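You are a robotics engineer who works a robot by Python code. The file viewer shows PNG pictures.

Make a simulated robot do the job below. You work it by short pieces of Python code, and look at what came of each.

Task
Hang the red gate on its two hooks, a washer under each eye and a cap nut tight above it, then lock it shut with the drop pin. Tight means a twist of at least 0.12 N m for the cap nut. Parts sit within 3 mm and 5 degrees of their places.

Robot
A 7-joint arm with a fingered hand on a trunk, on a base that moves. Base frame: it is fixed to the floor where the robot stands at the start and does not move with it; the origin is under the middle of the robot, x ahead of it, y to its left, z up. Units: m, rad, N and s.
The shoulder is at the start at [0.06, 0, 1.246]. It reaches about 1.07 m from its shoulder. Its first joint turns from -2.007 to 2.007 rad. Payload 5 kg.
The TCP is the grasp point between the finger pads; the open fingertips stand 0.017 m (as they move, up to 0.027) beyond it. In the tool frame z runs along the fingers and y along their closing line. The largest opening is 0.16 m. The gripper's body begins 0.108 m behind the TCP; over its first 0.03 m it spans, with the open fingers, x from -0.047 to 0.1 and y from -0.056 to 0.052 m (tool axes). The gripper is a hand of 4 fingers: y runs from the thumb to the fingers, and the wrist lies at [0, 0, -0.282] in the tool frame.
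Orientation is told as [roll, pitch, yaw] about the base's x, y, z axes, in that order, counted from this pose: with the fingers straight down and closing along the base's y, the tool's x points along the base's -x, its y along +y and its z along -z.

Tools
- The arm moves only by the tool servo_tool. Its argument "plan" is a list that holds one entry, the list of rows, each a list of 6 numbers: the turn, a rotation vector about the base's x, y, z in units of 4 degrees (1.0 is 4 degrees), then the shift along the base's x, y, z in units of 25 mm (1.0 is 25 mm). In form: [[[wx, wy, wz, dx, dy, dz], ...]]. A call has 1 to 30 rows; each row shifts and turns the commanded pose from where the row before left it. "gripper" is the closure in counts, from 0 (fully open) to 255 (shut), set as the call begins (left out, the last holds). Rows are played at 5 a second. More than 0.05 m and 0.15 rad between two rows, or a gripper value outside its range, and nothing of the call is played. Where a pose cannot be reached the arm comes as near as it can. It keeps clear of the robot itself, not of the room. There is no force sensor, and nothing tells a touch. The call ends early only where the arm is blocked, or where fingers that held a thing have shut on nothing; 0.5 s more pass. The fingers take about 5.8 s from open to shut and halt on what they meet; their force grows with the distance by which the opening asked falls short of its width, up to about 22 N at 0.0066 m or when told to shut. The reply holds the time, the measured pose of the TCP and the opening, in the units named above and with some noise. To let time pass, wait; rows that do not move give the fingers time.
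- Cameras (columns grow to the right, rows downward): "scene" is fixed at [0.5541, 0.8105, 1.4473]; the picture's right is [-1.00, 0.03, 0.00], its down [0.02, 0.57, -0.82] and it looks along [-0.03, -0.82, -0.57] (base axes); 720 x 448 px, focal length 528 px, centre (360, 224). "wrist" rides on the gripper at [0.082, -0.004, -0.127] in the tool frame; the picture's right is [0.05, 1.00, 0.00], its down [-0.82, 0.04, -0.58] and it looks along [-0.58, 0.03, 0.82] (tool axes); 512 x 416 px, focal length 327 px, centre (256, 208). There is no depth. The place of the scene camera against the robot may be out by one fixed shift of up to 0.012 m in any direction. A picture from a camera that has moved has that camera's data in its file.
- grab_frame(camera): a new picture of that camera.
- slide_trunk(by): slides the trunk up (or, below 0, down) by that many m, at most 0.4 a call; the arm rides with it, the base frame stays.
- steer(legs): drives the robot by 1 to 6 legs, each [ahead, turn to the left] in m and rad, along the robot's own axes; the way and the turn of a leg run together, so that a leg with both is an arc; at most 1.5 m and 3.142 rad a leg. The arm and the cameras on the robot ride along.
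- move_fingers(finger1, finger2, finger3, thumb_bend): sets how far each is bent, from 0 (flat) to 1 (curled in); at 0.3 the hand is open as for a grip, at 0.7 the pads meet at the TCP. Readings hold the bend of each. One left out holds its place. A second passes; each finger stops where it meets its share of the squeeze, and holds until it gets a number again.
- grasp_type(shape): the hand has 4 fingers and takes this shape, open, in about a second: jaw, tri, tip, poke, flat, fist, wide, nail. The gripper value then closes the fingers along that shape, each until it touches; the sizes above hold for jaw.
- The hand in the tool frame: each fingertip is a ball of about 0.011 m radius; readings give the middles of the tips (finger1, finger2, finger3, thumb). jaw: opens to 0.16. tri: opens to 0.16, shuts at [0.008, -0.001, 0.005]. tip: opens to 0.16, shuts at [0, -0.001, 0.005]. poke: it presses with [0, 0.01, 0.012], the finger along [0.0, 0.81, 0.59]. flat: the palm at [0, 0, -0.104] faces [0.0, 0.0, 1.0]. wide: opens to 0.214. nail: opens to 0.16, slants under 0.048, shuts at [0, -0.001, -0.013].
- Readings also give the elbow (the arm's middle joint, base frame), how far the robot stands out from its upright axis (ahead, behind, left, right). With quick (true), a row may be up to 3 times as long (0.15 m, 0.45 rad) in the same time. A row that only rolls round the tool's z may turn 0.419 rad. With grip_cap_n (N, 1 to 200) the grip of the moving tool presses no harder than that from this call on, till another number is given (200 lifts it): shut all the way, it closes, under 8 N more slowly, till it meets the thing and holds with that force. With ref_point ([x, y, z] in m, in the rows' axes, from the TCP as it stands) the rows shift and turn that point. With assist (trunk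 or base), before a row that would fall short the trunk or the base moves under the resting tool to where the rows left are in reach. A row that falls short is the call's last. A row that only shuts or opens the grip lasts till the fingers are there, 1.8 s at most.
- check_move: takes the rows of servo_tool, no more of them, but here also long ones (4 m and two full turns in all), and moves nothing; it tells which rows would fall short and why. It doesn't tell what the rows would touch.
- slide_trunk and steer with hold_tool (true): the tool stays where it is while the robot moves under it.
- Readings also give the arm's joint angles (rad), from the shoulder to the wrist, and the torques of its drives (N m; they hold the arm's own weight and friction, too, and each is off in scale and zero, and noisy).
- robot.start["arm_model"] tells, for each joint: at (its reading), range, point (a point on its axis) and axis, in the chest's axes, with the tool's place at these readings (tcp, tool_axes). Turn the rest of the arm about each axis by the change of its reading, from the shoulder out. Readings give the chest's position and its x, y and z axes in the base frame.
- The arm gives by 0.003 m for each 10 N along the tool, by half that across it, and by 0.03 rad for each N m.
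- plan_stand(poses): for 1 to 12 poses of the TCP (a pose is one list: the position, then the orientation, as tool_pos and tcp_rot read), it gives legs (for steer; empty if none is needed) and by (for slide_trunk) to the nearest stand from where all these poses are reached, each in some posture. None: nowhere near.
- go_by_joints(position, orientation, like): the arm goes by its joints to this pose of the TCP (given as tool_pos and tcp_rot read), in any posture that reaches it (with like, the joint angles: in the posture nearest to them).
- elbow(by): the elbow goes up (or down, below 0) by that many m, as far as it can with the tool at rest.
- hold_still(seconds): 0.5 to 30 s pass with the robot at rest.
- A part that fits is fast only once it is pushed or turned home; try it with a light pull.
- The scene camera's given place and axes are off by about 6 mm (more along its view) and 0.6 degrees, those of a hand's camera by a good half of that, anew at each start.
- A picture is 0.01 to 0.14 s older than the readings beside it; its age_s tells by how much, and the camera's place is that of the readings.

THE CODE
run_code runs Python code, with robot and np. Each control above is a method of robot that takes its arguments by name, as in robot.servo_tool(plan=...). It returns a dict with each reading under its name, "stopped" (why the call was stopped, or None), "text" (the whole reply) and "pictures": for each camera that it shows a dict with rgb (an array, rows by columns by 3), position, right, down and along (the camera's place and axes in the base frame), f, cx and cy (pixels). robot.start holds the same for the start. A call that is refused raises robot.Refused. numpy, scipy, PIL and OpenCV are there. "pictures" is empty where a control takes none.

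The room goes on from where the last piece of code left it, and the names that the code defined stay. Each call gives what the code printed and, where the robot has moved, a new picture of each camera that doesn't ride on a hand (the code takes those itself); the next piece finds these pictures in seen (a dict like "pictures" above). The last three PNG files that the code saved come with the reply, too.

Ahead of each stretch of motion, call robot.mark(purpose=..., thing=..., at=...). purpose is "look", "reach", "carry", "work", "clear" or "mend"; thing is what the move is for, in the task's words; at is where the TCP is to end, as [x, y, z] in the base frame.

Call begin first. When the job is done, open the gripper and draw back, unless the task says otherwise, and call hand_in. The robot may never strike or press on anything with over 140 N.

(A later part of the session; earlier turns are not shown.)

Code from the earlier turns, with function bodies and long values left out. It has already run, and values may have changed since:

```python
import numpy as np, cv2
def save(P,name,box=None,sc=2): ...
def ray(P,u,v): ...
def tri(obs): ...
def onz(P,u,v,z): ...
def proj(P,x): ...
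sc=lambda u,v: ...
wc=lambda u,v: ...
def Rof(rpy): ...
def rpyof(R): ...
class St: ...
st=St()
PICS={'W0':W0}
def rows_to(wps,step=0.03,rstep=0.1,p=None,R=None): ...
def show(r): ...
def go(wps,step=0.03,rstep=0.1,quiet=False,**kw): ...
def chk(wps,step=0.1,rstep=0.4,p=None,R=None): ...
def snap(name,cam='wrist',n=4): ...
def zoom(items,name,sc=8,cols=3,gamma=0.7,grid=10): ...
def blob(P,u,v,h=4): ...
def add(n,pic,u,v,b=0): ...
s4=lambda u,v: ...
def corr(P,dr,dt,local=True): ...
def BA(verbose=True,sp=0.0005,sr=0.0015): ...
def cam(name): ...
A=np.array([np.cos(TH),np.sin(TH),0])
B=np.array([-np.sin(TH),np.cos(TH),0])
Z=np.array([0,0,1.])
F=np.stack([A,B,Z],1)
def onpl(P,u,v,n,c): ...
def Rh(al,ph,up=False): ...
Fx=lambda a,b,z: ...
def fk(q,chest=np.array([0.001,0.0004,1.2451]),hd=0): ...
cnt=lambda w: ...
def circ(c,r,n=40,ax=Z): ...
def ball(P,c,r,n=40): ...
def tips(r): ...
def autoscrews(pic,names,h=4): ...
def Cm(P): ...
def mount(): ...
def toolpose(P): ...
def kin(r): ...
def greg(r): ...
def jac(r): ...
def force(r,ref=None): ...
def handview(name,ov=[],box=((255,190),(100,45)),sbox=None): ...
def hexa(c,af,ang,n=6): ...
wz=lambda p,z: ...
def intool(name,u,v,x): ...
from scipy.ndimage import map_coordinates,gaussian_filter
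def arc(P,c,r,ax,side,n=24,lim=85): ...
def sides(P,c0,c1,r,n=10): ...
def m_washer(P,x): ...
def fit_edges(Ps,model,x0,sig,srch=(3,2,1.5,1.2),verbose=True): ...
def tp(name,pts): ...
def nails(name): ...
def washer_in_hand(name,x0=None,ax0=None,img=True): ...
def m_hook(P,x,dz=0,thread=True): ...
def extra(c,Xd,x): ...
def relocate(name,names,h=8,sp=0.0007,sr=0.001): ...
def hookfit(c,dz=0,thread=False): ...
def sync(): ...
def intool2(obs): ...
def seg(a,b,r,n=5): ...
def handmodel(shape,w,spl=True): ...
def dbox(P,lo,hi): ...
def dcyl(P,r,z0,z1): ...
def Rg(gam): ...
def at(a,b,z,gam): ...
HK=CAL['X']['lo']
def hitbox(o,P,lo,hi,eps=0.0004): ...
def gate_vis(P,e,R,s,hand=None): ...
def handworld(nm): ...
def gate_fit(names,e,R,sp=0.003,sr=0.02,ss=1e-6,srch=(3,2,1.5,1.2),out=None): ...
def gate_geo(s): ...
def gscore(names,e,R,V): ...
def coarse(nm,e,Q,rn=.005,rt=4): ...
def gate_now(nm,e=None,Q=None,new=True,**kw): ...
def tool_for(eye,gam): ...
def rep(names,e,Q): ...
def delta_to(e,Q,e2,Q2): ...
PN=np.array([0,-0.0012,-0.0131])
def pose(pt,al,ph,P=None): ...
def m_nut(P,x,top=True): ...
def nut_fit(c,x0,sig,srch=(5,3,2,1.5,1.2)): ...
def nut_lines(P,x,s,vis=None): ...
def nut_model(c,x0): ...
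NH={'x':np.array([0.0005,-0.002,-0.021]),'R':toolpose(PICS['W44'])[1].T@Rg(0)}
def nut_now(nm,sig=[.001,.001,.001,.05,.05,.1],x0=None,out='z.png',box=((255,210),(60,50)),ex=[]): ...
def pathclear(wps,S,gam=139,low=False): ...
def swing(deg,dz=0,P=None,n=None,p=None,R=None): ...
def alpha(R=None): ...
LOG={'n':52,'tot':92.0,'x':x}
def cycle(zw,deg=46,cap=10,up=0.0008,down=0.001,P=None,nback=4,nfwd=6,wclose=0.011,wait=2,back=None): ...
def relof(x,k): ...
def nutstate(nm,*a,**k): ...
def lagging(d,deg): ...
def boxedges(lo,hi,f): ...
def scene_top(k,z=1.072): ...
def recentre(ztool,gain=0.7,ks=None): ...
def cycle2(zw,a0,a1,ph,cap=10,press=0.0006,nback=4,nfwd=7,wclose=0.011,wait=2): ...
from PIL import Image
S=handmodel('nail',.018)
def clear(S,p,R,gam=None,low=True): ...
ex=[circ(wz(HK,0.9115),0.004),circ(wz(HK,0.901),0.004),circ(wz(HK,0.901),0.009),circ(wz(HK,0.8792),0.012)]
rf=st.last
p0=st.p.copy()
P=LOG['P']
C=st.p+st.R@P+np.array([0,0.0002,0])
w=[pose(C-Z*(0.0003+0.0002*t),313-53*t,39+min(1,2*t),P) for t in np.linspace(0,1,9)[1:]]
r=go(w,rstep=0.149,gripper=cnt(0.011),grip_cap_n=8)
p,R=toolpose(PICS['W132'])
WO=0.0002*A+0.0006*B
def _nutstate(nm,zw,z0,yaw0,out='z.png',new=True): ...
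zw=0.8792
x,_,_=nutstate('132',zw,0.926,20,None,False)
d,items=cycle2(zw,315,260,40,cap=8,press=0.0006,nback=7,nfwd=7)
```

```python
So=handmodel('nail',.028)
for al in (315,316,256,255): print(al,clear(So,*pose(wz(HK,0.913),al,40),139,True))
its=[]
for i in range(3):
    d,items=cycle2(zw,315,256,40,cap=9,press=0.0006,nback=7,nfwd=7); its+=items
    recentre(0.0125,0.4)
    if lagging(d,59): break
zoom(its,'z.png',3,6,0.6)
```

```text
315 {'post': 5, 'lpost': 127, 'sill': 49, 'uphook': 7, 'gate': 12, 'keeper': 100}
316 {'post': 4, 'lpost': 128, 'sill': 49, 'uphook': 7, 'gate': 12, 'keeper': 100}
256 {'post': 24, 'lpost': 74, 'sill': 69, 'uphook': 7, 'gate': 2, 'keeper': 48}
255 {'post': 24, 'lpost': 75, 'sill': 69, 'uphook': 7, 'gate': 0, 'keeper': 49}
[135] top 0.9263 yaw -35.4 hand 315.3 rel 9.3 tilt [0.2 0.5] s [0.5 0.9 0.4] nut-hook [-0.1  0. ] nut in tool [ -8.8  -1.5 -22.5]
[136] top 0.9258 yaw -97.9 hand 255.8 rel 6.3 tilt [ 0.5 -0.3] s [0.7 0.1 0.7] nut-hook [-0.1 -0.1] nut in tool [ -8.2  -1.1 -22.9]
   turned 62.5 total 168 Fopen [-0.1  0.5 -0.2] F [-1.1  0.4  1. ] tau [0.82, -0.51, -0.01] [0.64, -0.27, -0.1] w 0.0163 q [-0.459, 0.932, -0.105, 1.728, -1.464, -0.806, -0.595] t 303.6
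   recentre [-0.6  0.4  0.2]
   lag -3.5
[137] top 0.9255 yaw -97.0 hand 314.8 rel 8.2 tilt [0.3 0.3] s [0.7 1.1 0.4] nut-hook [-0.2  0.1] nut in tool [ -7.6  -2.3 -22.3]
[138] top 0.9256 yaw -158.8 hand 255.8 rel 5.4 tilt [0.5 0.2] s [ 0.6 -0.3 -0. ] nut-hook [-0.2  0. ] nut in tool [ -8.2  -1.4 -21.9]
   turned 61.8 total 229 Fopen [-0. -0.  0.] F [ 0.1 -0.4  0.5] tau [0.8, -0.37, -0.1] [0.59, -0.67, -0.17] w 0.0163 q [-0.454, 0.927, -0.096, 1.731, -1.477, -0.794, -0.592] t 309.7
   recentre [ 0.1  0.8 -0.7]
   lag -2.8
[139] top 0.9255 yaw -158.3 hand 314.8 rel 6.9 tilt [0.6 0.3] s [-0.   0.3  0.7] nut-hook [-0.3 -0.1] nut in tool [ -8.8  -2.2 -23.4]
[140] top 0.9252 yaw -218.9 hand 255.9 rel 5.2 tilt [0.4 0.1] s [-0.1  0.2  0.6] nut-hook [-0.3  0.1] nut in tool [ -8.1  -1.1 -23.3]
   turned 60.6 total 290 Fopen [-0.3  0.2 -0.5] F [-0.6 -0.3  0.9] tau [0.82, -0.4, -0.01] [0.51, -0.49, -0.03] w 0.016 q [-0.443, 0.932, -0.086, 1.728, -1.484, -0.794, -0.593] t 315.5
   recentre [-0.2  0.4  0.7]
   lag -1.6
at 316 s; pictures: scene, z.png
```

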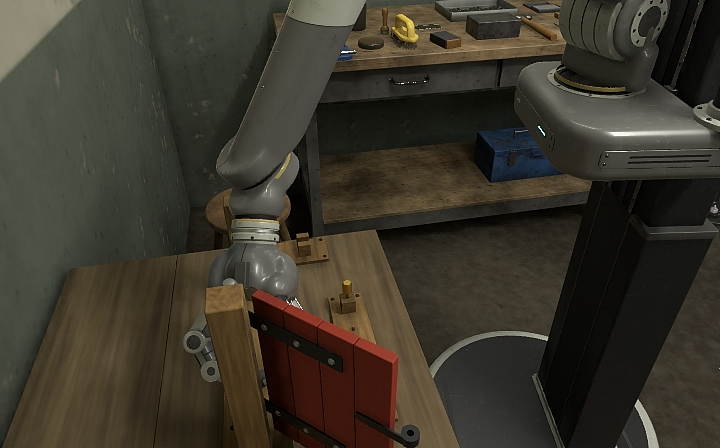

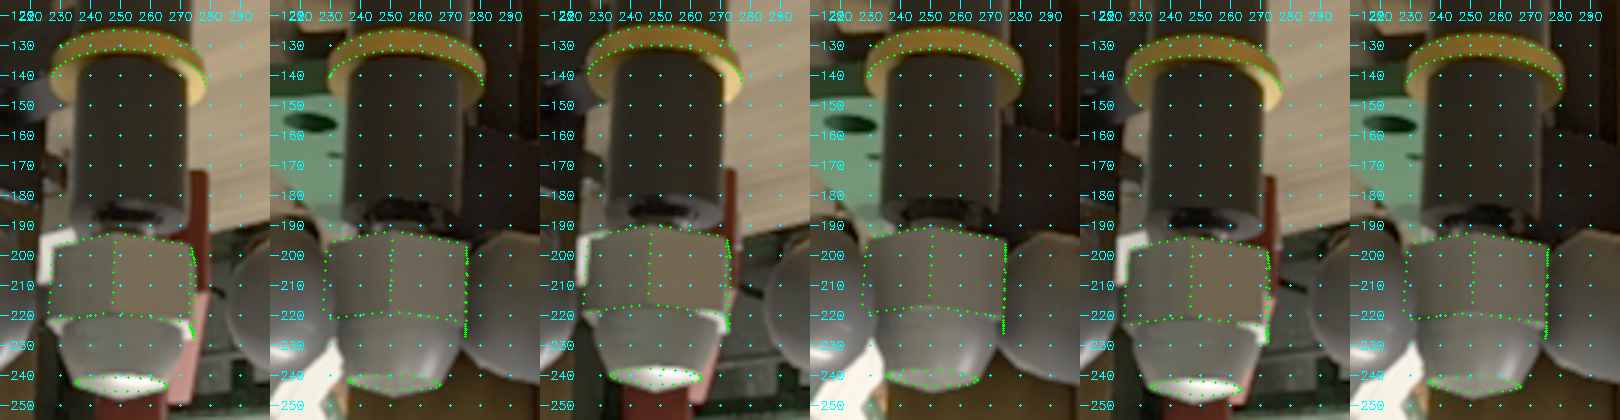

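```python
its=[]
for i in range(7):
    d,items=cycle2(zw,315,257,40,cap=9,press=0.0004,nback=7,nfwd=7); its+=items
    recentre(0.0125,0.4)
    if lagging(d,58): break
zoom(its[-6:],'z.png',3,6,0.6)
```

```text
[141] top 0.9254 yaw -219.4 hand 314.9 rel 5.7 tilt [0.3 0.2] s [ 0.7  0.6 -0.1] nut-hook [-0.1 -0. ] nut in tool [ -7.9  -2.2 -22.6]
[142] top 0.9253 yaw -278.9 hand 256.8 rel 4.3 tilt [0.5 0.1] s [-0.6  0.1  0.6] nut-hook [-0.3 -0.1] nut in tool [ -8.2  -1.6 -22.9]
   turned 59.5 total 350 Fopen [ 0.   0.3 -0.3] F [-0.8  0.   1.1] tau [0.76, -0.44, 0.01] [0.6, -0.31, -0.09] w 0.0159 q [-0.442, 0.934, -0.082, 1.719, -1.506, -0.796, -0.585] t 321.3
   recentre [ 0.1  0.4 -0.1]
   lag -1.5
[143] top 0.9252 yaw -278.2 hand 314.9 rel 6.9 tilt [0.2 0.4] s [ 1.1  1.2 -0.1] nut-hook [-0.2  0.1] nut in tool [ -8.1  -1.3 -22.5]
[144] top 0.9251 yaw -337.9 hand 256.7 rel 5.4 tilt [ 0.5 -0.1] s [-0.3  0.1  0.6] nut-hook [-0.3 -0.1] nut in tool [ -7.7  -0.9 -22.6]
   turned 59.7 total 409 Fopen [-0.1  0.2 -0.1] F [-1.2 -0.8 -1.2] tau [0.78, -0.4, -0.12] [0.86, -0.62, -0.07] w 0.0162 q [-0.414, 0.929, -0.049, 1.724, -1.525, -0.773, -0.593] t 327.1
   recentre [-0.6  0.  -0.4]
   lag -1.7
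[145] top 0.9248 yaw -338.2 hand 314.8 rel 7.0 tilt [0.3 0.3] s [ 0.4 -0.3 -0.5] nut-hook [-0.2 -0. ] nut in tool [ -7.4  -2.2 -22.7]
[146] top 0.9247 yaw -397.3 hand 257.1 rel 5.6 tilt [ 0.5 -0. ] s [ 0.5 -0.2  0.2] nut-hook [-0.2 -0.1] nut in tool [ -7.8  -1.6 -22.4]
   turned 59.1 total 468 Fopen [-0.3  0.  -0.2] F [0.7 1.3 0.9] tau [0.83, -0.34, -0.1] [0.19, -0.53, -0.09] w 0.0158 q [-0.412, 0.93, -0.049, 1.717, -1.541, -0.78, -0.578] t 332.8
   recentre [ 0.3  0.3 -0.5]
   lag -1.1
[147] top 0.9247 yaw -397.1 hand 315.0 rel 7.9 tilt [0.2 0.3] s [-0.   0.4  0.8] nut-hook [-0.2 -0. ] nut in tool [ -8.2  -2.3 -22.2]
[148] top 0.9245 yaw -457.3 hand 256.8 rel 5.9 tilt [0.5 0. ] s [ 0.4 -0.6 -0.7] nut-hook [-0.2 -0.2] nut in tool [ -8.1  -1.4 -23.2]
   turned 60.1 total 528 Fopen [0.8 0.2 0. ] F [-0.1  0.  -0.9] tau [0.66, -0.55, -0.08] [0.54, -0.75, -0.09] w 0.0167 q [-0.412, 0.929, -0.045, 1.723, -1.538, -0.768, -0.588] t 338.6
   recentre [-0.2  0.5 -0.1]
   lag -2.1
[149] top 0.9246 yaw -456.3 hand 315.0 rel 8.7 tilt [0.4 0.3] s [ 0.6 -0.3 -0.6] nut-hook [-0.2 -0. ] nut in tool [ -7.6  -2.3 -22.5]
[150] top 0.9244 yaw -517.7 hand 256.8 rel 5.6 tilt [0.4 0.1] s [-0.1  0.3  0.8] nut-hook [-0.3 -0.2] nut in tool [ -7.6  -1.6 -22.8]
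   turned 61.4 total 590 Fopen [0.2 0.  0.4] F [1.5 1.8 1. ] tau [0.81, -0.41, -0.05] [0.04, -0.75, -0.09] w 0.0153 q [-0.391, 0.93, -0.019, 1.717, -1.567, -0.749, -0.581] t 344.3
   recentre [ 0.2  0.2 -0.5]
   lag -3.4
[151] top 0.9243 yaw -516.7 hand 314.8 rel 8.5 tilt [0.2 0.3] s [ 0.2 -0.5 -0.3] nut-hook [-0.2 -0. ] nut in tool [ -7.8  -2.5 -22.7]
[152] top 0.9239 yaw -577.1 hand 257.2 rel 5.7 tilt [0.5 0.1] s [-0.3 -0.1  0.3] nut-hook [-0.1 -0.1] nut in tool [ -7.7  -1.4 -23.9]
   turned 60.4 total 650 Fopen [0.3 0.1 0.3] F [-0.2  0.7  2.6] tau [0.8, -0.39, -0.11] [0.24, -0.33, -0.02] w 0.0161 q [-0.387, 0.935, -0.017, 1.714, -1.567, -0.759, -0.581] t 350.2
   recentre [0.1 0.  0.1]
   lag -2.4
[153] top 0.9241 yaw -577.0 hand 314.6 rel 8.4 tilt [0.3 0.3] s [0.8 0.9 0.2] nut-hook [-0.2  0.1] nut in tool [ -7.5  -2.3 -21.9]
[154] top 0.9237 yaw -637.7 hand 256.6 rel 5.6 tilt [0.5 0. ] s [ 0.8 -0.3 -0. ] nut-hook [-0.1 -0. ] nut in tool [ -7.2  -1.6 -23.1]
   turned 60.7 total 711 Fopen [0.  0.2 0.2] F [0.2 1.6 1.9] tau [0.82, -0.39, -0.17] [0.27, -0.35, -0.14] w 0.0161 q [-0.377, 0.932, 0.0, 1.721, -1.574, -0.737, -0.586] t 356.0
   recentre [ 0.1  0.1 -0.7]
   lag -2.7
at 356 s; pictures: scene, z.png
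```

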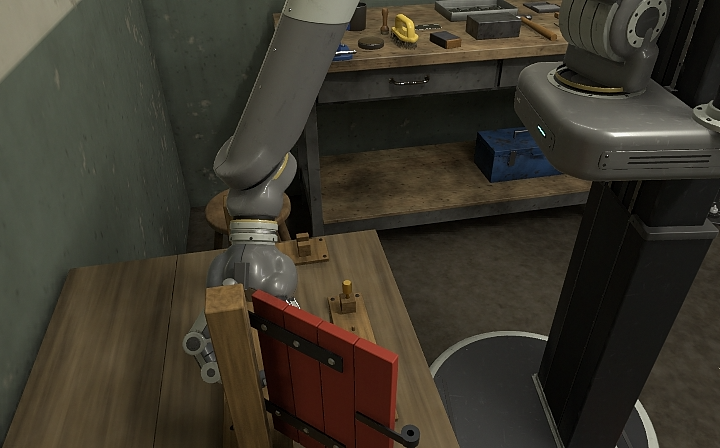

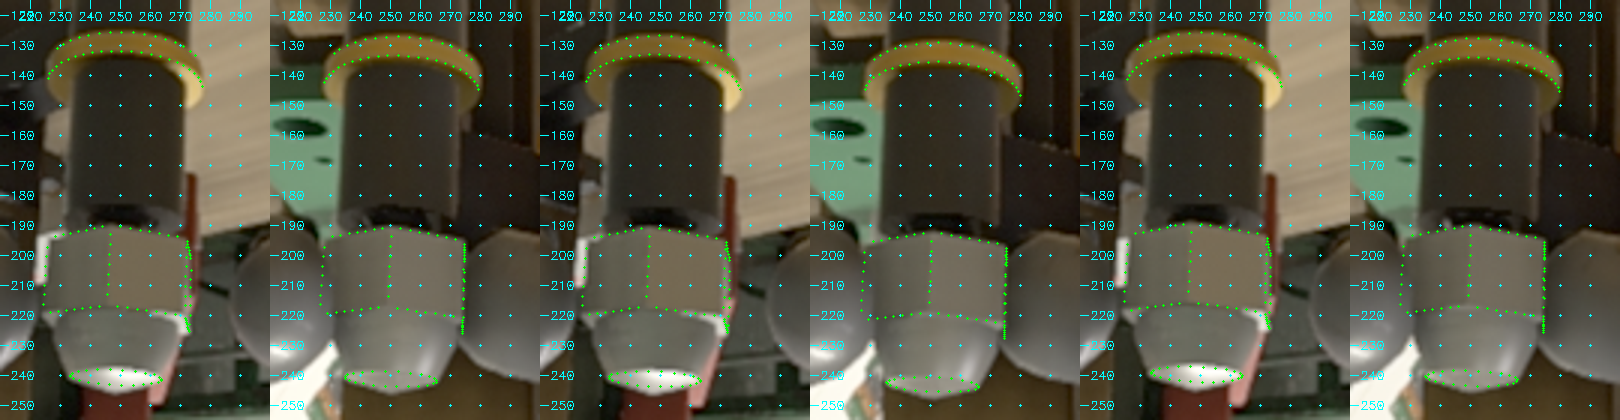

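```python
its=[]
for i in range(7):
    d,items=cycle2(zw,315,257,40,cap=9,press=0.0003,nback=7,nfwd=7); its+=items
    recentre(0.012,0.4)
    if lagging(d,58): break
zoom(its[-6:],'z.png',3,6,0.6)
```

```text
[155] top 0.9239 yaw -636.8 hand 315.0 rel 8.2 tilt [0.3 0.4] s [ 1.   0.6 -0.5] nut-hook [-0.2  0. ] nut in tool [ -7.7  -2.5 -21.8]
[156] top 0.9237 yaw -697.2 hand 256.8 rel 6.1 tilt [0.5 0. ] s [ 0.4 -0.4 -0.3] nut-hook [-0.1 -0.1] nut in tool [ -7.9  -1.1 -22.5]
   turned 60.3 total 771 Fopen [-0.1  0.3 -0.6] F [0.1 0.7 0.5] tau [0.84, -0.42, -0.16] [0.33, -0.55, -0.14] w 0.0162 q [-0.367, 0.932, 0.009, 1.717, -1.592, -0.735, -0.578] t 362.0
   recentre [-0.2  0.6 -0.2]
   lag -2.3
[157] top 0.9239 yaw -696.5 hand 315.0 rel 8.5 tilt [0.4 0.3] s [0.3 0.2 0.2] nut-hook [-0.  -0.1] nut in tool [ -8.3  -2.  -22.4]
[158] top 0.9239 yaw -756.4 hand 256.9 rel 6.7 tilt [0.3 0.1] s [ 0.8 -0.2  0.1] nut-hook [-0.3 -0.3] nut in tool [ -8.5  -1.1 -22.5]
   turned 60.0 total 831 Fopen [ 0.   0.2 -0.2] F [ 0.1 -0.2  1.2] tau [0.83, -0.43, 0.02] [0.43, -0.55, -0.08] w 0.0165 q [-0.36, 0.935, 0.023, 1.717, -1.597, -0.721, -0.59] t 367.8
   recentre [-0.3  0.8  0.4]
   lag -2.0
[159] top 0.9234 yaw -756.6 hand 314.8 rel 8.6 tilt [0.4 0.4] s [ 0.3 -0.2 -0.3] nut-hook [-0.2  0.1] nut in tool [ -7.3  -1.5 -22.9]
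[160] top 0.9231 yaw -817.4 hand 257.0 rel 5.6 tilt [ 0.5 -0.1] s [ 0.4 -0.6 -0.6] nut-hook [-0.1 -0.1] nut in tool [ -7.3  -1.5 -23.1]
   turned 60.8 total 892 Fopen [ 0.1 -0.1  0.4] F [-0.1 -1.   1.7] tau [0.81, -0.36, -0.13] [0.47, -0.66, -0.14] w 0.0157 q [-0.353, 0.934, 0.031, 1.717, -1.609, -0.714, -0.586] t 373.8
   recentre [ 0.1 -0.4  0.1]
   lag -2.8
[161] top 0.9230 yaw -817.0 hand 315.1 rel 7.9 tilt [0.2 0.3] s [0.3 0.4 0.3] nut-hook [-0.3 -0. ] nut in tool [ -7.6  -2.6 -22.5]
[162] top 0.9233 yaw -876.9 hand 256.9 rel 6.2 tilt [0.5 0. ] s [ 0.4 -0.1  0.3] nut-hook [-0.2 -0.2] nut in tool [ -7.6  -1.5 -22.6]
   turned 59.8 total 952 Fopen [-0.1 -0.2  0.2] F [ 0.5 -0.1  0.3] tau [0.88, -0.33, -0.15] [0.35, -0.71, -0.04] w 0.0167 q [-0.34, 0.935, 0.045, 1.716, -1.623, -0.709, -0.581] t 379.7
   recentre [ 0.3  0.4 -0. ]
   lag -1.8
[163] top 0.9231 yaw -875.8 hand 314.9 rel 9.3 tilt [0.2 0.3] s [ 0.  -0.6 -0.3] nut-hook [-0.2 -0.1] nut in tool [ -7.4  -1.7 -22.3]
[164] top 0.9230 yaw -937.7 hand 256.6 rel 5.7 tilt [0.2 0.2] s [ 0.3 -0.3 -0.1] nut-hook [-0.2 -0.2] nut in tool [ -7.7  -1.5 -22.1]
   turned 61.8 total 1014 Fopen [-0.2 -0.1  0.3] F [ 0.8 -0.8  1.4] tau [0.82, -0.29, -0.19] [0.38, -0.77, -0.08] w 0.0152 q [-0.328, 0.935, 0.061, 1.721, -1.621, -0.693, -0.6] t 385.4
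   recentre [-0.1  0.2 -0.3]
   lag -3.8
[165] top 0.9228 yaw -937.1 hand 314.8 rel 8.1 tilt [0.3 0.4] s [ 0.3 -0.1 -0.3] nut-hook [-0.2  0. ] nut in tool [ -8.2  -1.2 -22.8]
[166] top 0.9224 yaw -997.9 hand 256.4 rel 5.8 tilt [0.4 0. ] s [ 0.7 -0.2  0.3] nut-hook [-0.1  0.1] nut in tool [ -7.7  -1.3 -23.4]
   turned 60.8 total 1075 Fopen [-0.2  0.1 -0. ] F [0.1 0.3 0.7] tau [0.83, -0.3, -0.07] [0.4, -0.59, -0.15] w 0.0159 q [-0.312, 0.939, 0.079, 1.717, -1.646, -0.682, -0.585] t 391.1
   recentre [-0.3 -0.3  0.7]
   lag -2.8
[167] top 0.9228 yaw -996.8 hand 314.9 rel 8.3 tilt [0.2 0.4] s [ 1.5  0.9 -1.1] nut-hook [-0.1  0.1] nut in tool [ -7.9  -3.2 -22. ]
[168] top 0.9224 yaw -1057.7 hand 257.0 rel 5.3 tilt [0.5 0. ] s [0.2 0.2 0.9] nut-hook [-0.2 -0.1] nut in tool [ -7.5  -1.7 -23.2]
   turned 60.9 total 1135 Fopen [ 0.  -0.1  0. ] F [-0.  -0.7  1.2] tau [0.85, -0.35, -0.11] [0.41, -0.64, -0.11] w 0.0157 q [-0.325, 0.939, 0.066, 1.716, -1.637, -0.695, -0.588] t 397.0
   recentre [0.3 0.6 0.1]
   lag -2.9
at 397 s; pictures: scene, z.png
```

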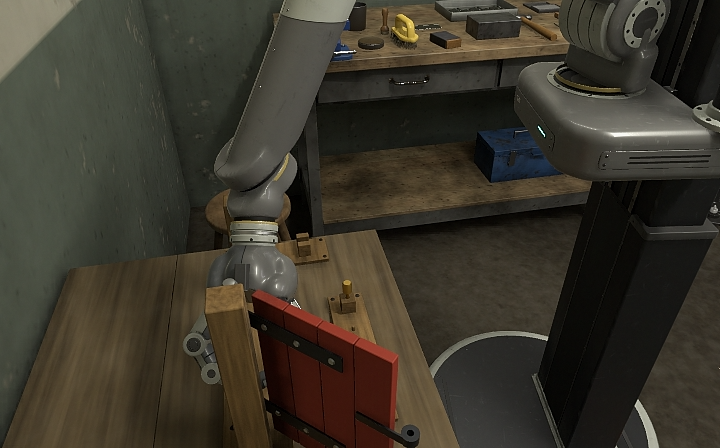

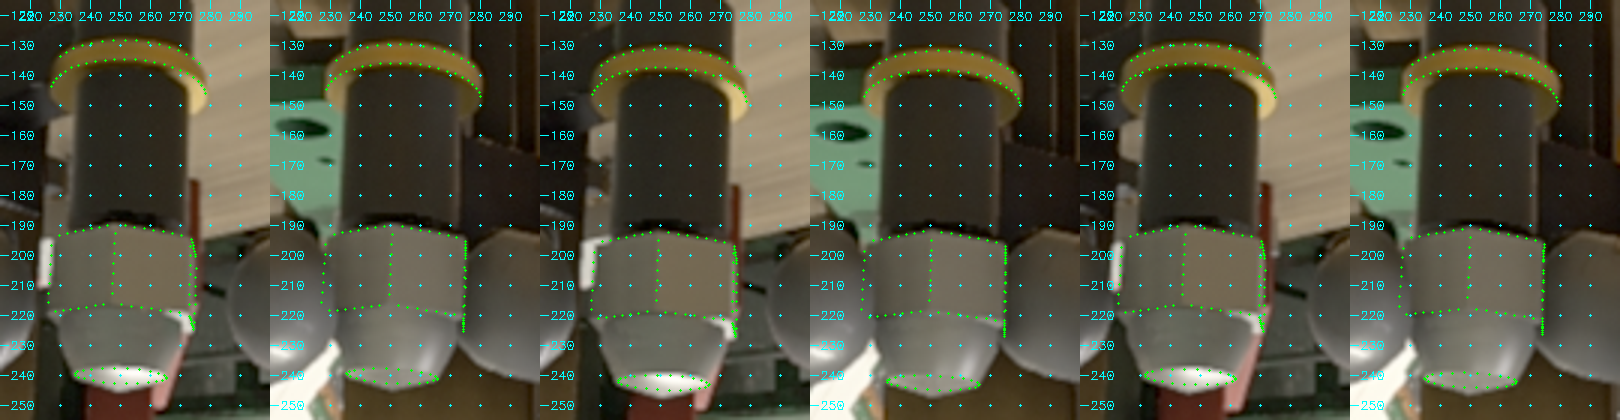

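```python
its=[]
for i in range(6):
    d,items=cycle2(zw,315,257,40,cap=10,press=0.0003,nback=7,nfwd=7); its+=items
    recentre(0.012,0.4)
    if lagging(d,61): break
zoom(its[-6:],'z.png',3,6,0.6)
```

```text
[169] top 0.9226 yaw -1057.6 hand 315.0 rel 7.4 tilt [0.2 0.4] s [ 1.2  1.3 -0.1] nut-hook [ 0.1 -0. ] nut in tool [ -7.7  -2.2 -21.8]
[170] top 0.9220 yaw -1118.1 hand 256.6 rel 5.3 tilt [0.3 0.1] s [-0.3 -0.6 -0.8] nut-hook [-0.1 -0. ] nut in tool [ -7.3  -1.7 -23.6]
   turned 60.4 total 1196 Fopen [-0.1 -0.2  0.3] F [0.1 0.1 1.3] tau [0.83, -0.29, -0.09] [0.43, -0.5, -0.08] w 0.016 q [-0.307, 0.937, 0.089, 1.719, -1.655, -0.674, -0.586] t 402.7
   recentre [-0. -0. -0.]
   lag 0.6
[171] top 0.9224 yaw -1117.0 hand 314.7 rel 8.3 tilt [0.2 0.4] s [ 1.   1.1 -0.1] nut-hook [0. 0.] nut in tool [ -7.9  -2.3 -22.3]
[172] top 0.9218 yaw -1177.6 hand 256.8 rel 5.6 tilt [0.6 0.2] s [-0.8 -0.1  0.1] nut-hook [-0.2  0. ] nut in tool [ -7.4  -1.5 -23.7]
   turned 60.6 total 1256 Fopen [-0.1  0.   0.4] F [1.4 0.2 1.4] tau [0.86, -0.33, -0.15] [0.29, -0.75, -0.02] w 0.0156 q [-0.297, 0.941, 0.101, 1.717, -1.667, -0.668, -0.588] t 408.6
   recentre [-0.   0.   0.3]
   lag 0.4
[173] top 0.9222 yaw -1177.2 hand 315.0 rel 7.8 tilt [0.3 0.3] s [ 0.9  0.7 -0.1] nut-hook [-0.  -0.1] nut in tool [ -8.   -2.  -21.9]
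[174] top 0.9217 yaw -1237.2 hand 256.9 rel 5.9 tilt [0.6 0.1] s [ 0.4 -0.4 -0.3] nut-hook [-0.1 -0.1] nut in tool [ -7.7  -1.7 -23.1]
   turned 60.0 total 1316 Fopen [-0.1 -0.   0.4] F [1.4 1.  1.5] tau [0.84, -0.3, -0.03] [0.09, -0.79, -0.09] w 0.0161 q [-0.283, 0.944, 0.119, 1.716, -1.686, -0.654, -0.588] t 414.3
   recentre [-0.1  0.3  0.1]
   lag 1.0
[175] top 0.9217 yaw -1237.2 hand 314.8 rel 8.0 tilt [0.3 0.3] s [ 1.2  0.3 -1.1] nut-hook [-0.2  0. ] nut in tool [ -7.4  -1.7 -22.7]
[176] top 0.9216 yaw -1297.7 hand 256.8 rel 5.5 tilt [0.5 0.1] s [-0.5  0.   0.4] nut-hook [-0.2 -0.1] nut in tool [ -7.5  -1.7 -23.4]
   turned 60.5 total 1377 Fopen [-0.1  0.4 -0.3] F [-0.1  0.5  2.2] tau [0.85, -0.44, -0.16] [0.33, -0.36, -0.03] w 0.016 q [-0.274, 0.942, 0.131, 1.719, -1.693, -0.639, -0.593] t 420.2
   recentre [ 0.1 -0.3  0.2]
   lag 0.5
[177] top 0.9219 yaw -1296.8 hand 314.9 rel 8.3 tilt [0.2 0.4] s [0.5 0.5 0.2] nut-hook [-0. -0.] nut in tool [ -8.3  -2.2 -22.1]
[178] top 0.9214 yaw -1355.6 hand 257.0 rel 7.3 tilt [ 0.2 -0.3] s [-0.1 -0.4 -0.3] nut-hook [ 0.1 -0.1] nut in tool [ -7.5  -1.9 -23.2]
   turned 58.9 total 1436 Fopen [-0.5  0.1 -0. ] F [-0.5  0.9 -1. ] tau [0.85, -0.27, -0.14] [0.6, -0.52, -0.01] w 0.0159 q [-0.274, 0.946, 0.129, 1.714, -1.7, -0.654, -0.579] t 426.1
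   recentre [0.  0.2 0.2]
   lag 2.1
[179] top 0.9217 yaw -1352.2 hand 314.9 rel 12.9 tilt [0.3 0.3] s [ 1.5  1.7 -0.1] nut-hook [0. 0.] nut in tool [ -8.2  -1.6 -21.6]
[180] top 0.9210 yaw -1418.0 hand 257.0 rel 4.9 tilt [ 0.3 -0.1] s [ 1.  -0.7 -0.7] nut-hook [-0.   0.2] nut in tool [ -7.3  -1.6 -23.2]
   turned 65.9 total 1502 Fopen [-0.2  0.3  0.6] F [-0.3 -1.1 -0. ] tau [0.79, -0.34, -0.21] [0.52, -0.75, 0.02] w 0.0157 q [-0.269, 0.942, 0.134, 1.719, -1.698, -0.644, -0.592] t 431.9
   recentre [-0.5  0.  -0.1]
   lag -4.9
at 432 s; pictures: scene, z.png
```

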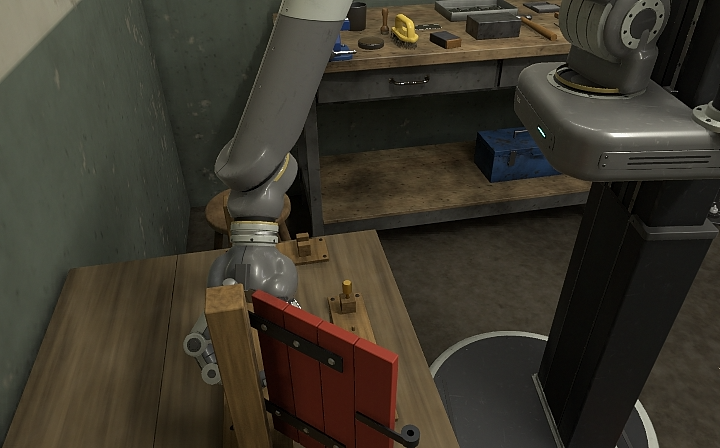

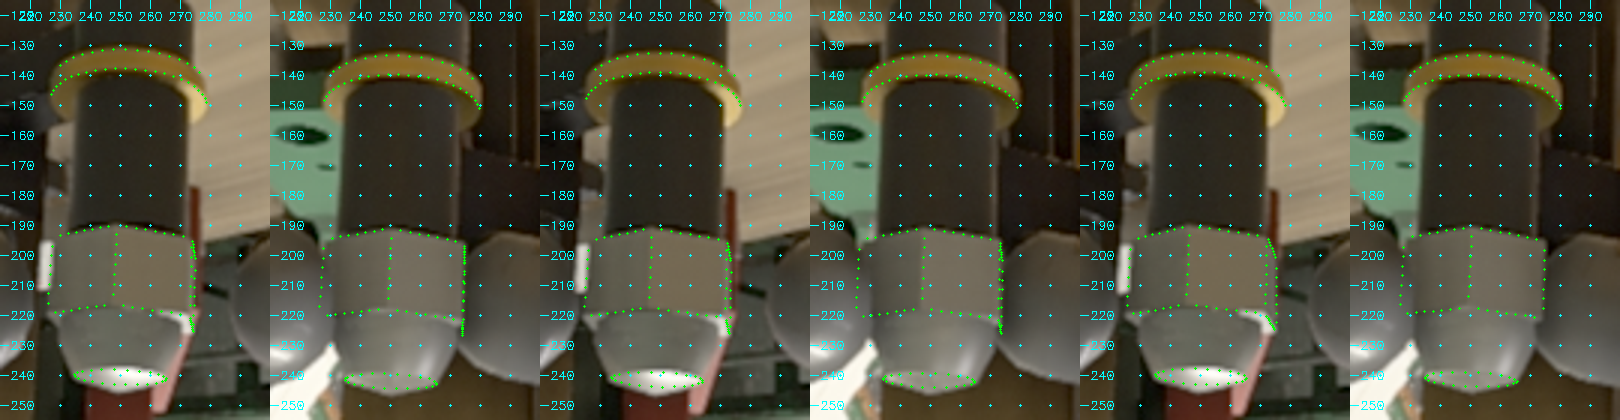

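```python
x=LOG['x'];C=LOG['C'];P=LOG['P'];al=alpha();C0=st.p+st.R@P
w=[pose(C0+(C-C0)*t,al+(315-al)*t,40,P) for t in np.linspace(0,1,8)[1:]]
r=go([(st.p,)]+w,rstep=0.149,gripper=cnt(0.028),grip_cap_n=200,quiet=True); rf=r
its=[]
LOG['n']+=1; x,it,_=nutstate(str(LOG['n']),zw,x[2],np.degrees(x[5]),None); its.append(it); print(r['joint torques'])
r=go([(st.p,)]*2+[pose(C,309,40,P)],rstep=0.149,gripper=255,grip_cap_n=200,quiet=True)
LOG['n']+=1; x,it,_=nutstate(str(LOG['n']),zw,x[2],np.degrees(x[5])-5,None); its.append(it); print(r['joint torques'],r['grip_width'],force(r,rf))
for a in (303,297):
    rel=relof(x,LOG['n'])
    if rel>22 or rel<-10: break
    r=go([pose(C,a,40,P)],rstep=0.149,quiet=True)
    LOG['n']+=1; x,it,_=nutstate(str(LOG['n']),zw,x[2],np.degrees(x[5])-3,None); its.append(it); print(r['joint torques'],r['grip_width'],force(r,rf))
zoom(its,'z.png',4,4,0.6)
```

```text
[181] top 0.9216 yaw -1416.8 hand 315.0 rel 8.1 tilt [0.  0.4] s [-0.3 -0.1  0.8] nut-hook [-0.1 -0. ] nut in tool [ -7.7  -2.8 -21.8]
[-0.06, -34.15, 1.69, -8.38, 0.81, -0.35, -0.14]
[182] top 0.9214 yaw -1424.1 hand 309.0 rel 6.9 tilt [ 0.8 -0.2] s [ 0.7  0.3 -0.4] nut-hook [0.1 0.3] nut in tool [ -7.6  -2.3 -23.1]
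[-0.82, -34.63, 3.09, -9.73, 1.5, -0.08, -0.02] 0.0144 [-0.7 -2.  -1.4]
[183] top 0.9214 yaw -1424.9 hand 303.3 rel 11.8 tilt [0.6 0.1] s [0.6 0.6 0.4] nut-hook [ 0. -0.] nut in tool [ -7.5  -2.3 -23. ]
[0.25, -33.56, 1.82, -8.85, 1.07, -0.74, 0.14] 0.0141 [ 0.5  0.5 -1.9]
[184] top 0.9215 yaw -1430.6 hand 297.4 rel 12.0 tilt [ 0.6 -0. ] s [-0.   0.   0.6] nut-hook [ 0.1 -0. ] nut in tool [ -7.7  -2.3 -22.9]
[0.6, -33.26, 1.49, -8.83, 0.95, -0.55, 0.06] 0.0141 [-0.4  0.7 -1.7]
at 438 s; pictures: scene, z.png
```

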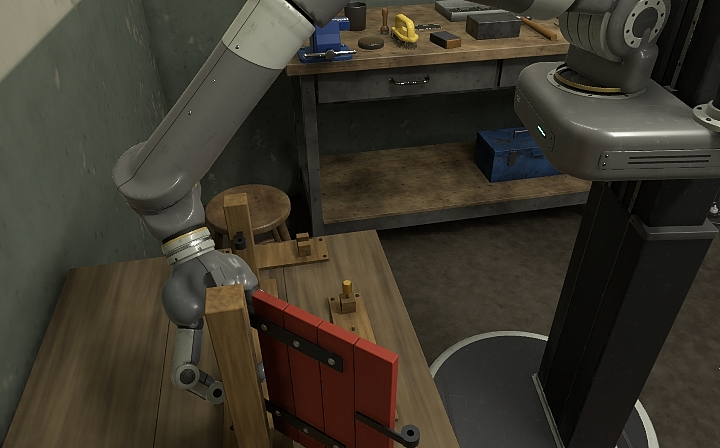

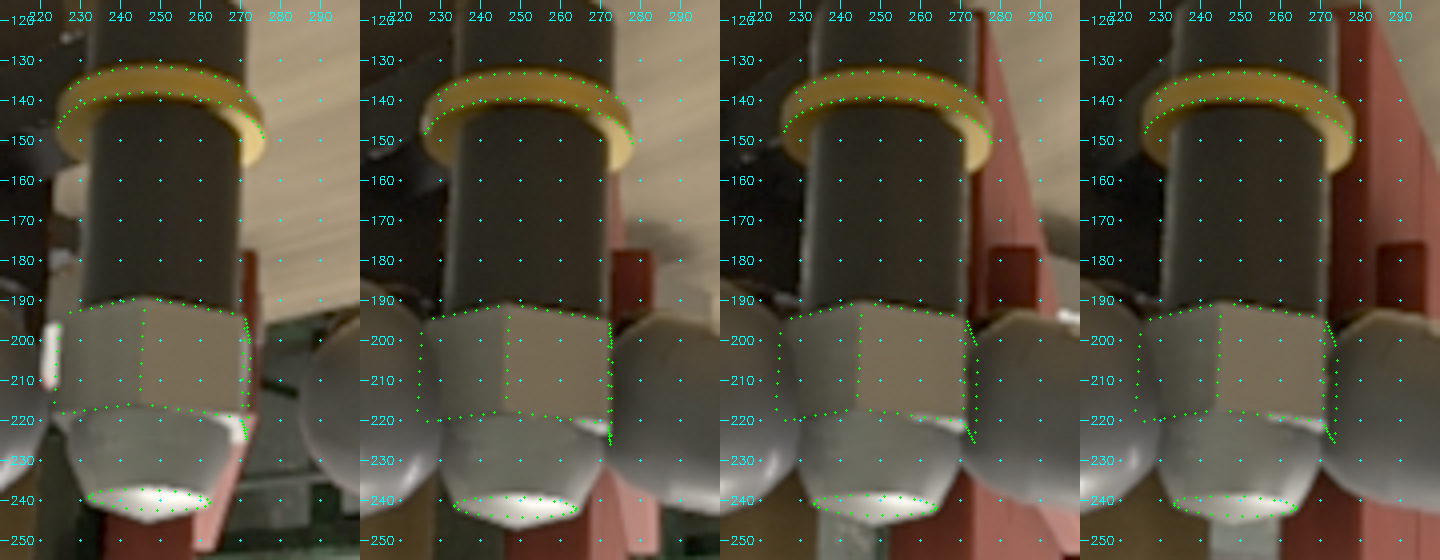

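```python
def tauavg(n=24):
    rs=[robot.grab_frame(camera='wrist') for i in range(n)]
    return np.mean([r['joint torques'] for r in rs],0) if 'joint torques' in rs[0] else None
print(PICS['W184']['rs'][0].keys())
its=[]
for a in (291,285,279):
    y0=np.degrees(x[5])
    r=go([pose(C,a,40,P)],rstep=0.149,quiet=True)
    LOG['n']+=1; x,it,_=nutstate(str(LOG['n']),zw,x[2],y0-3,None); its.append(it); print(r['joint torques'],r['grip_width'],force(r,rf))
    if y0-np.degrees(x[5])<2 or relof(x,LOG['n'])>22: break
zoom(its,'z.png',4,4,0.6)
```

```text
dict_keys(['stopped', 'text', 'taken'])
[185] top 0.9211 yaw -1430.1 hand 291.5 rel 18.4 tilt [0.5 0.1] s [ 0.3 -0.   0.1] nut-hook [-0.1  0.2] nut in tool [ -7.5  -2.4 -23.3]
[0.23, -31.42, 2.01, -8.57, 1.06, 0.02, 0.26] 0.0141 [-1.6 -1.4  1.3]
at 439 s; pictures: scene, z.png
```

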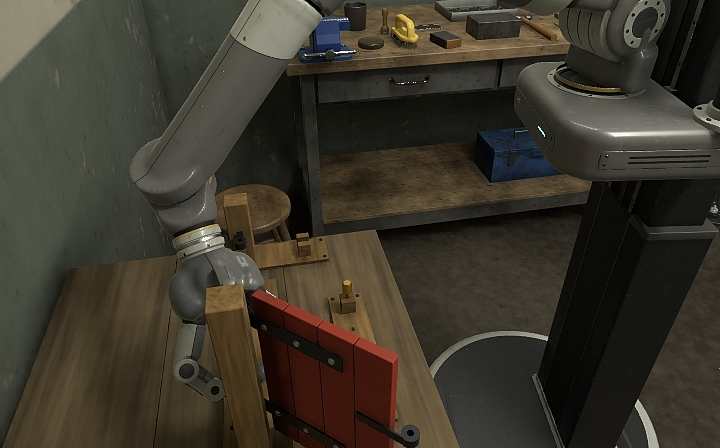

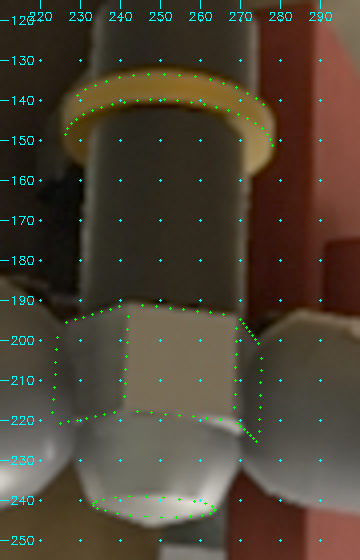

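```python
_clear1=clear
def clear(S,p,R,gam=None,low=True):
    o=_clear1(S,p,R,gam,low)
    P=(p+S[:,:3]@R.T-HK*[1,1,0])@F
    o['lnut']=round(1000*float((np.minimum(dcyl(P,.0115,.86,.9135),dcyl(P,.008,.86,.9225))-S[:,3]).min()))
    return o
snap('S186','scene',8)
def gpt(g,gam,z,t=0):
    a=np.radians(gam); return wz(HK,z)+g*(np.cos(a)*A+np.sin(a)*B)+t*(-np.sin(a)*A+np.cos(a)*B)
cs=cam('S186')
zoom([(cs,(390,400),(50,48),[circ(gpt(.224,g,.977),.003,12) for g in(130,133,136,139)]+[gpt(.203,g,1.075) for g in(130,133,136,139)]),(cam('S123'),(390,400),(50,48),[circ(gpt(.224,g,.977),.003,12) for g in(130,133,136,139)]+[gpt(.203,g,1.075) for g in(130,133,136,139)])],'z.png',7,2)
C0=st.p+st.R@PN; ra=np.cos(np.radians(288))*A+np.sin(np.radians(288))*B
wout=[pose(C0+0.012*ra+0.012*Z,291,40)+(0.01,),pose(C0+0.022*ra+0.026*Z-0.008*A,290,40)+(0.02,),pose(Fx(0.695,0.228,0.96),280,38),pose(Fx(0.63,0.225,1.03),250,25),pose(Fx(0.595,0.29,1.10),195,8),pose(gpt(.18,136,1.10),136,0)]
pathclear(wout,So,136,True); print(chk(wout)['text'],len(rows_to(wout,0.03,0.149)[0]))
```

```text
clear {'post': 23, 'lpost': 49, 'sill': 60, 'uphook': 9, 'gate': -1, 'keeper': 25, 'lnut': 4, 'pin': 118}
every row is in reach
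fingertips at the last pose, as now bent (base frame): [[0.575, 0.58, 1.089], [0.549, 0.488, 1.103], [0.62, 0.538, 1.085], [0.527, 0.456, 1.103]]
every row is in reach
fingertips at the last pose, as now bent (base frame): [[0.575, 0.58, 1.089], [0.549, 0.488, 1.103], [0.62, 0.538, 1.085], [0.527, 0.456, 1.103]] 23
at 439 s; pictures: scene, z.png
```

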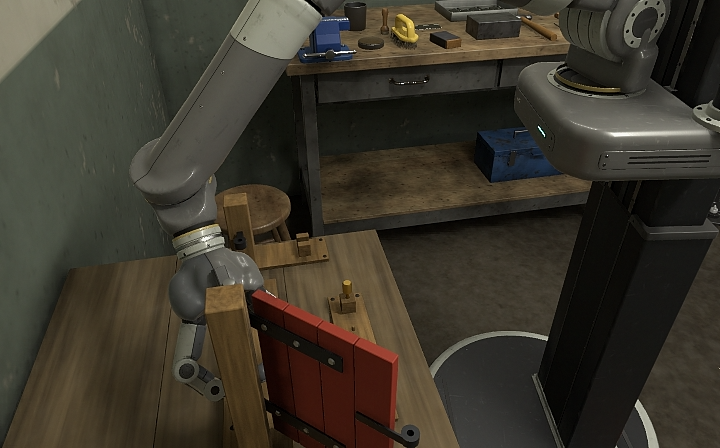

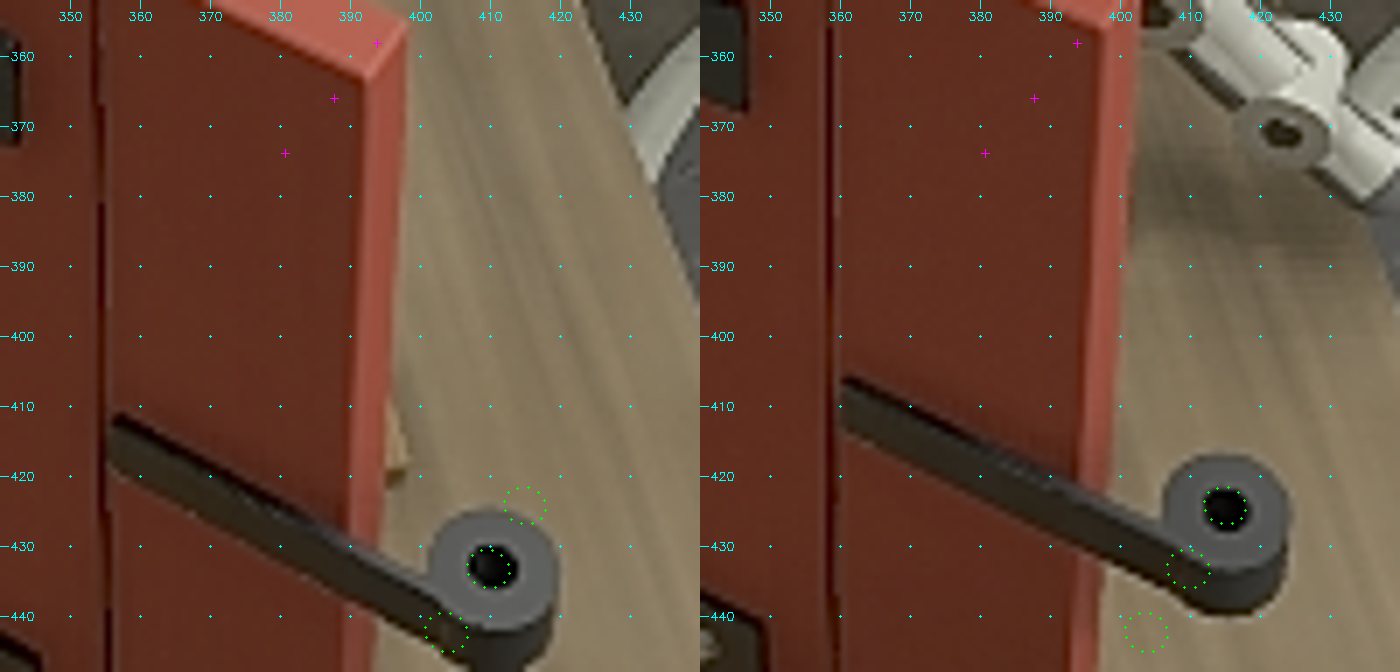

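```python
wout=[(st.p,),(st.p,),pose(C0+0.012*ra+0.012*Z,291,40)+(0.01,),pose(C0+0.022*ra+0.026*Z-0.008*A,290,40)+(0.02,),pose(Fx(0.695,0.226,0.96),281,38)]
w2_=[pose(Fx(0.64,0.215,1.05),258,24),pose(Fx(0.605,0.265,1.11),212,7),pose(gpt(.175,146,1.115),150,0),pose(gpt(.18,136.2,1.10),136.2,0),pose(gpt(.18,136.2,1.068),136.2,0)+(0.016,)]
pathclear(wout+w2_,So,136.2,True); print(chk(wout+w2_)['text'],len(rows_to(wout+w2_,0.03,0.149)[0]))
robot.mark(purpose='clear',thing='lower cap nut',at=[float(v) for v in wout[-1][0]])
r=go(wout[:4],rstep=0.149,gripper=cnt(0.03),grip_cap_n=200); print(force(r))
LOG['n']=186; x,it,_=nutstate('186',zw,0.9214,-1428,None)
zoom([(it[0],(240,140),(60,70),it[3]),(it[0],(240,140),(60,70))],'z.png',6,2,0.6)
```

```text
clear {'post': 17, 'lpost': 47, 'sill': 57, 'uphook': 3, 'gate': 9, 'keeper': 24, 'lnut': 4, 'pin': 118}
every row is in reach
fingertips at the last pose, as now bent (base frame): [[0.575, 0.579, 1.057], [0.549, 0.488, 1.071], [0.619, 0.538, 1.053], [0.527, 0.455, 1.071]]
every row is in reach
fingertips at the last pose, as now bent (base frame): [[0.575, 0.579, 1.057], [0.549, 0.488, 1.071], [0.619, 0.538, 1.053], [0.527, 0.455, 1.071]] 29
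t 440.8 stopped None pos [0.685, 0.3622, 0.9245] err mm [-0.2999 -3.6699  1.9224] rot [-0.012, -0.699, 2.092] rerr deg [ 0.3  -0.43 -0.19] w 0.0313
  q [-0.284, 1.04, 0.056, 1.375, -2.044, -1.211, -0.375] tau [-0.7, -30.29, 1.95, -8.25, 0.6, -0.52, -0.07] chest [0.1002, 0.0012, 1.2463]
[0.4 0.  1. ]
[186] top 0.9212 yaw -1429.1 hand 289.9 rel 21.0 tilt [ 0.3 -0.1] s [ 1.3  0.4 -0.2] nut-hook [0.2 0.1] nut in tool [ -4.5 -10.6   8.9]
at 441 s; pictures: scene, z.png
```

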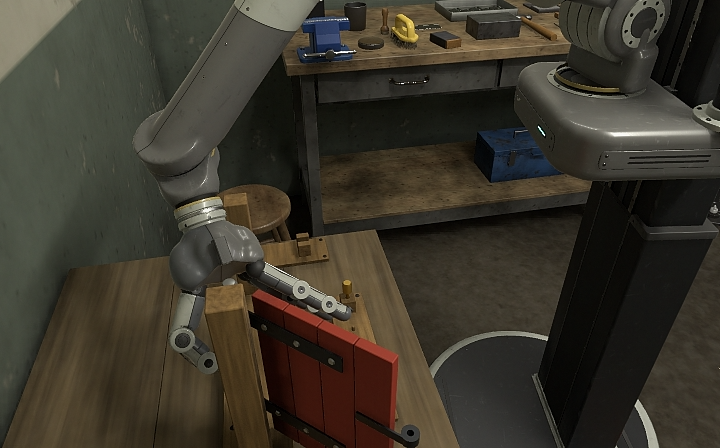

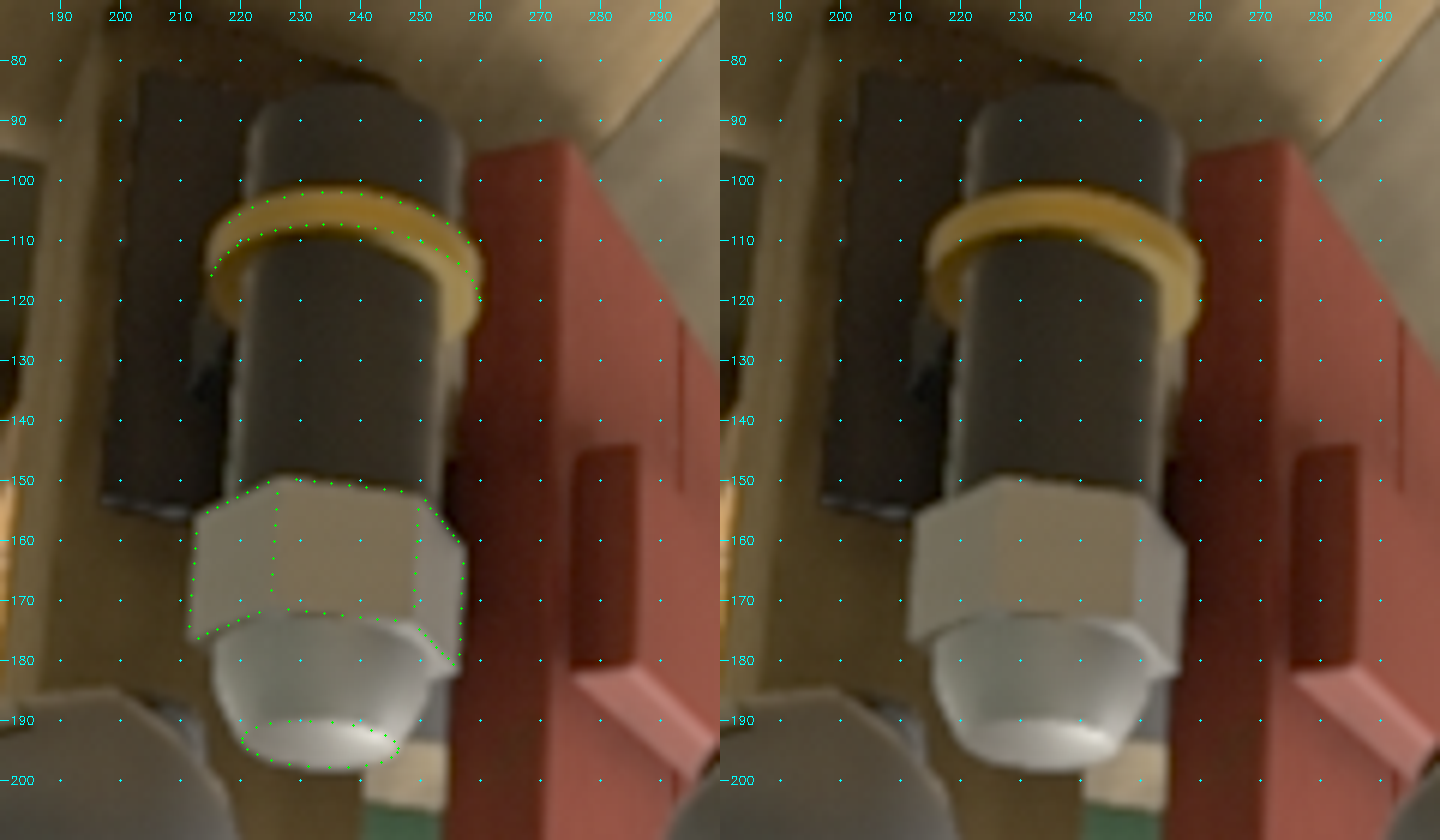

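```python
es=[toolpose(PICS['W%d'%k])[0]-PICS['W%d'%k]['cmd'][0] for k in (175,177,179,181,186)]
print(np.round(np.array(es)*1000,1)); st.p=st.p+np.mean(es,0)
w=wout[4:]+w2_
pathclear(w,handmodel('nail',.031),136.2,True)
robot.mark(purpose='reach',thing='red gate',at=[float(v) for v in w[-1][0]])
r=go(w,rstep=0.149,gripper=cnt(0.027)); print(force(r))
snap('W187');snap('S187','scene')
def showpic(nm,f,sc=2,g=.7):
    im=PICS[nm]['rgb'];Image.fromarray(np.clip(255*(im/255)**g,0,255).astype(np.uint8)).resize((im.shape[1]*sc,im.shape[0]*sc),Image.BICUBIC).save(f)
showpic('W187','w.png')
```

```text
[[ 0.8 -3.2  1. ]
 [ 0.8 -4.1  2.5]
 [ 2.5 -2.7  2.6]
 [-0.4 -5.2  4.1]
 [ 0.1 -2.4  2.2]]
clear {'post': 39, 'lpost': 47, 'sill': 86, 'uphook': 14, 'gate': 10, 'keeper': 24, 'lnut': 11, 'pin': 116}
t 446.2 stopped None pos [0.5387, 0.4787, 1.054] err mm [-1.8201  0.3503 -0.9   ] rot [-0.01, -0.001, -0.592] rerr deg [-0.51  0.27  0.27] w 0.0263
  q [-1.487, 0.859, -0.904, 1.522, -2.053, -1.33, 2.969] tau [-1.03, -25.68, -8.28, -8.44, -0.05, 0.11, -0.19] chest [0.0998, 0.0012, 1.2469]
[-0.1 -0.6  0.3]
at 446 s; pictures: scene, w.png
```

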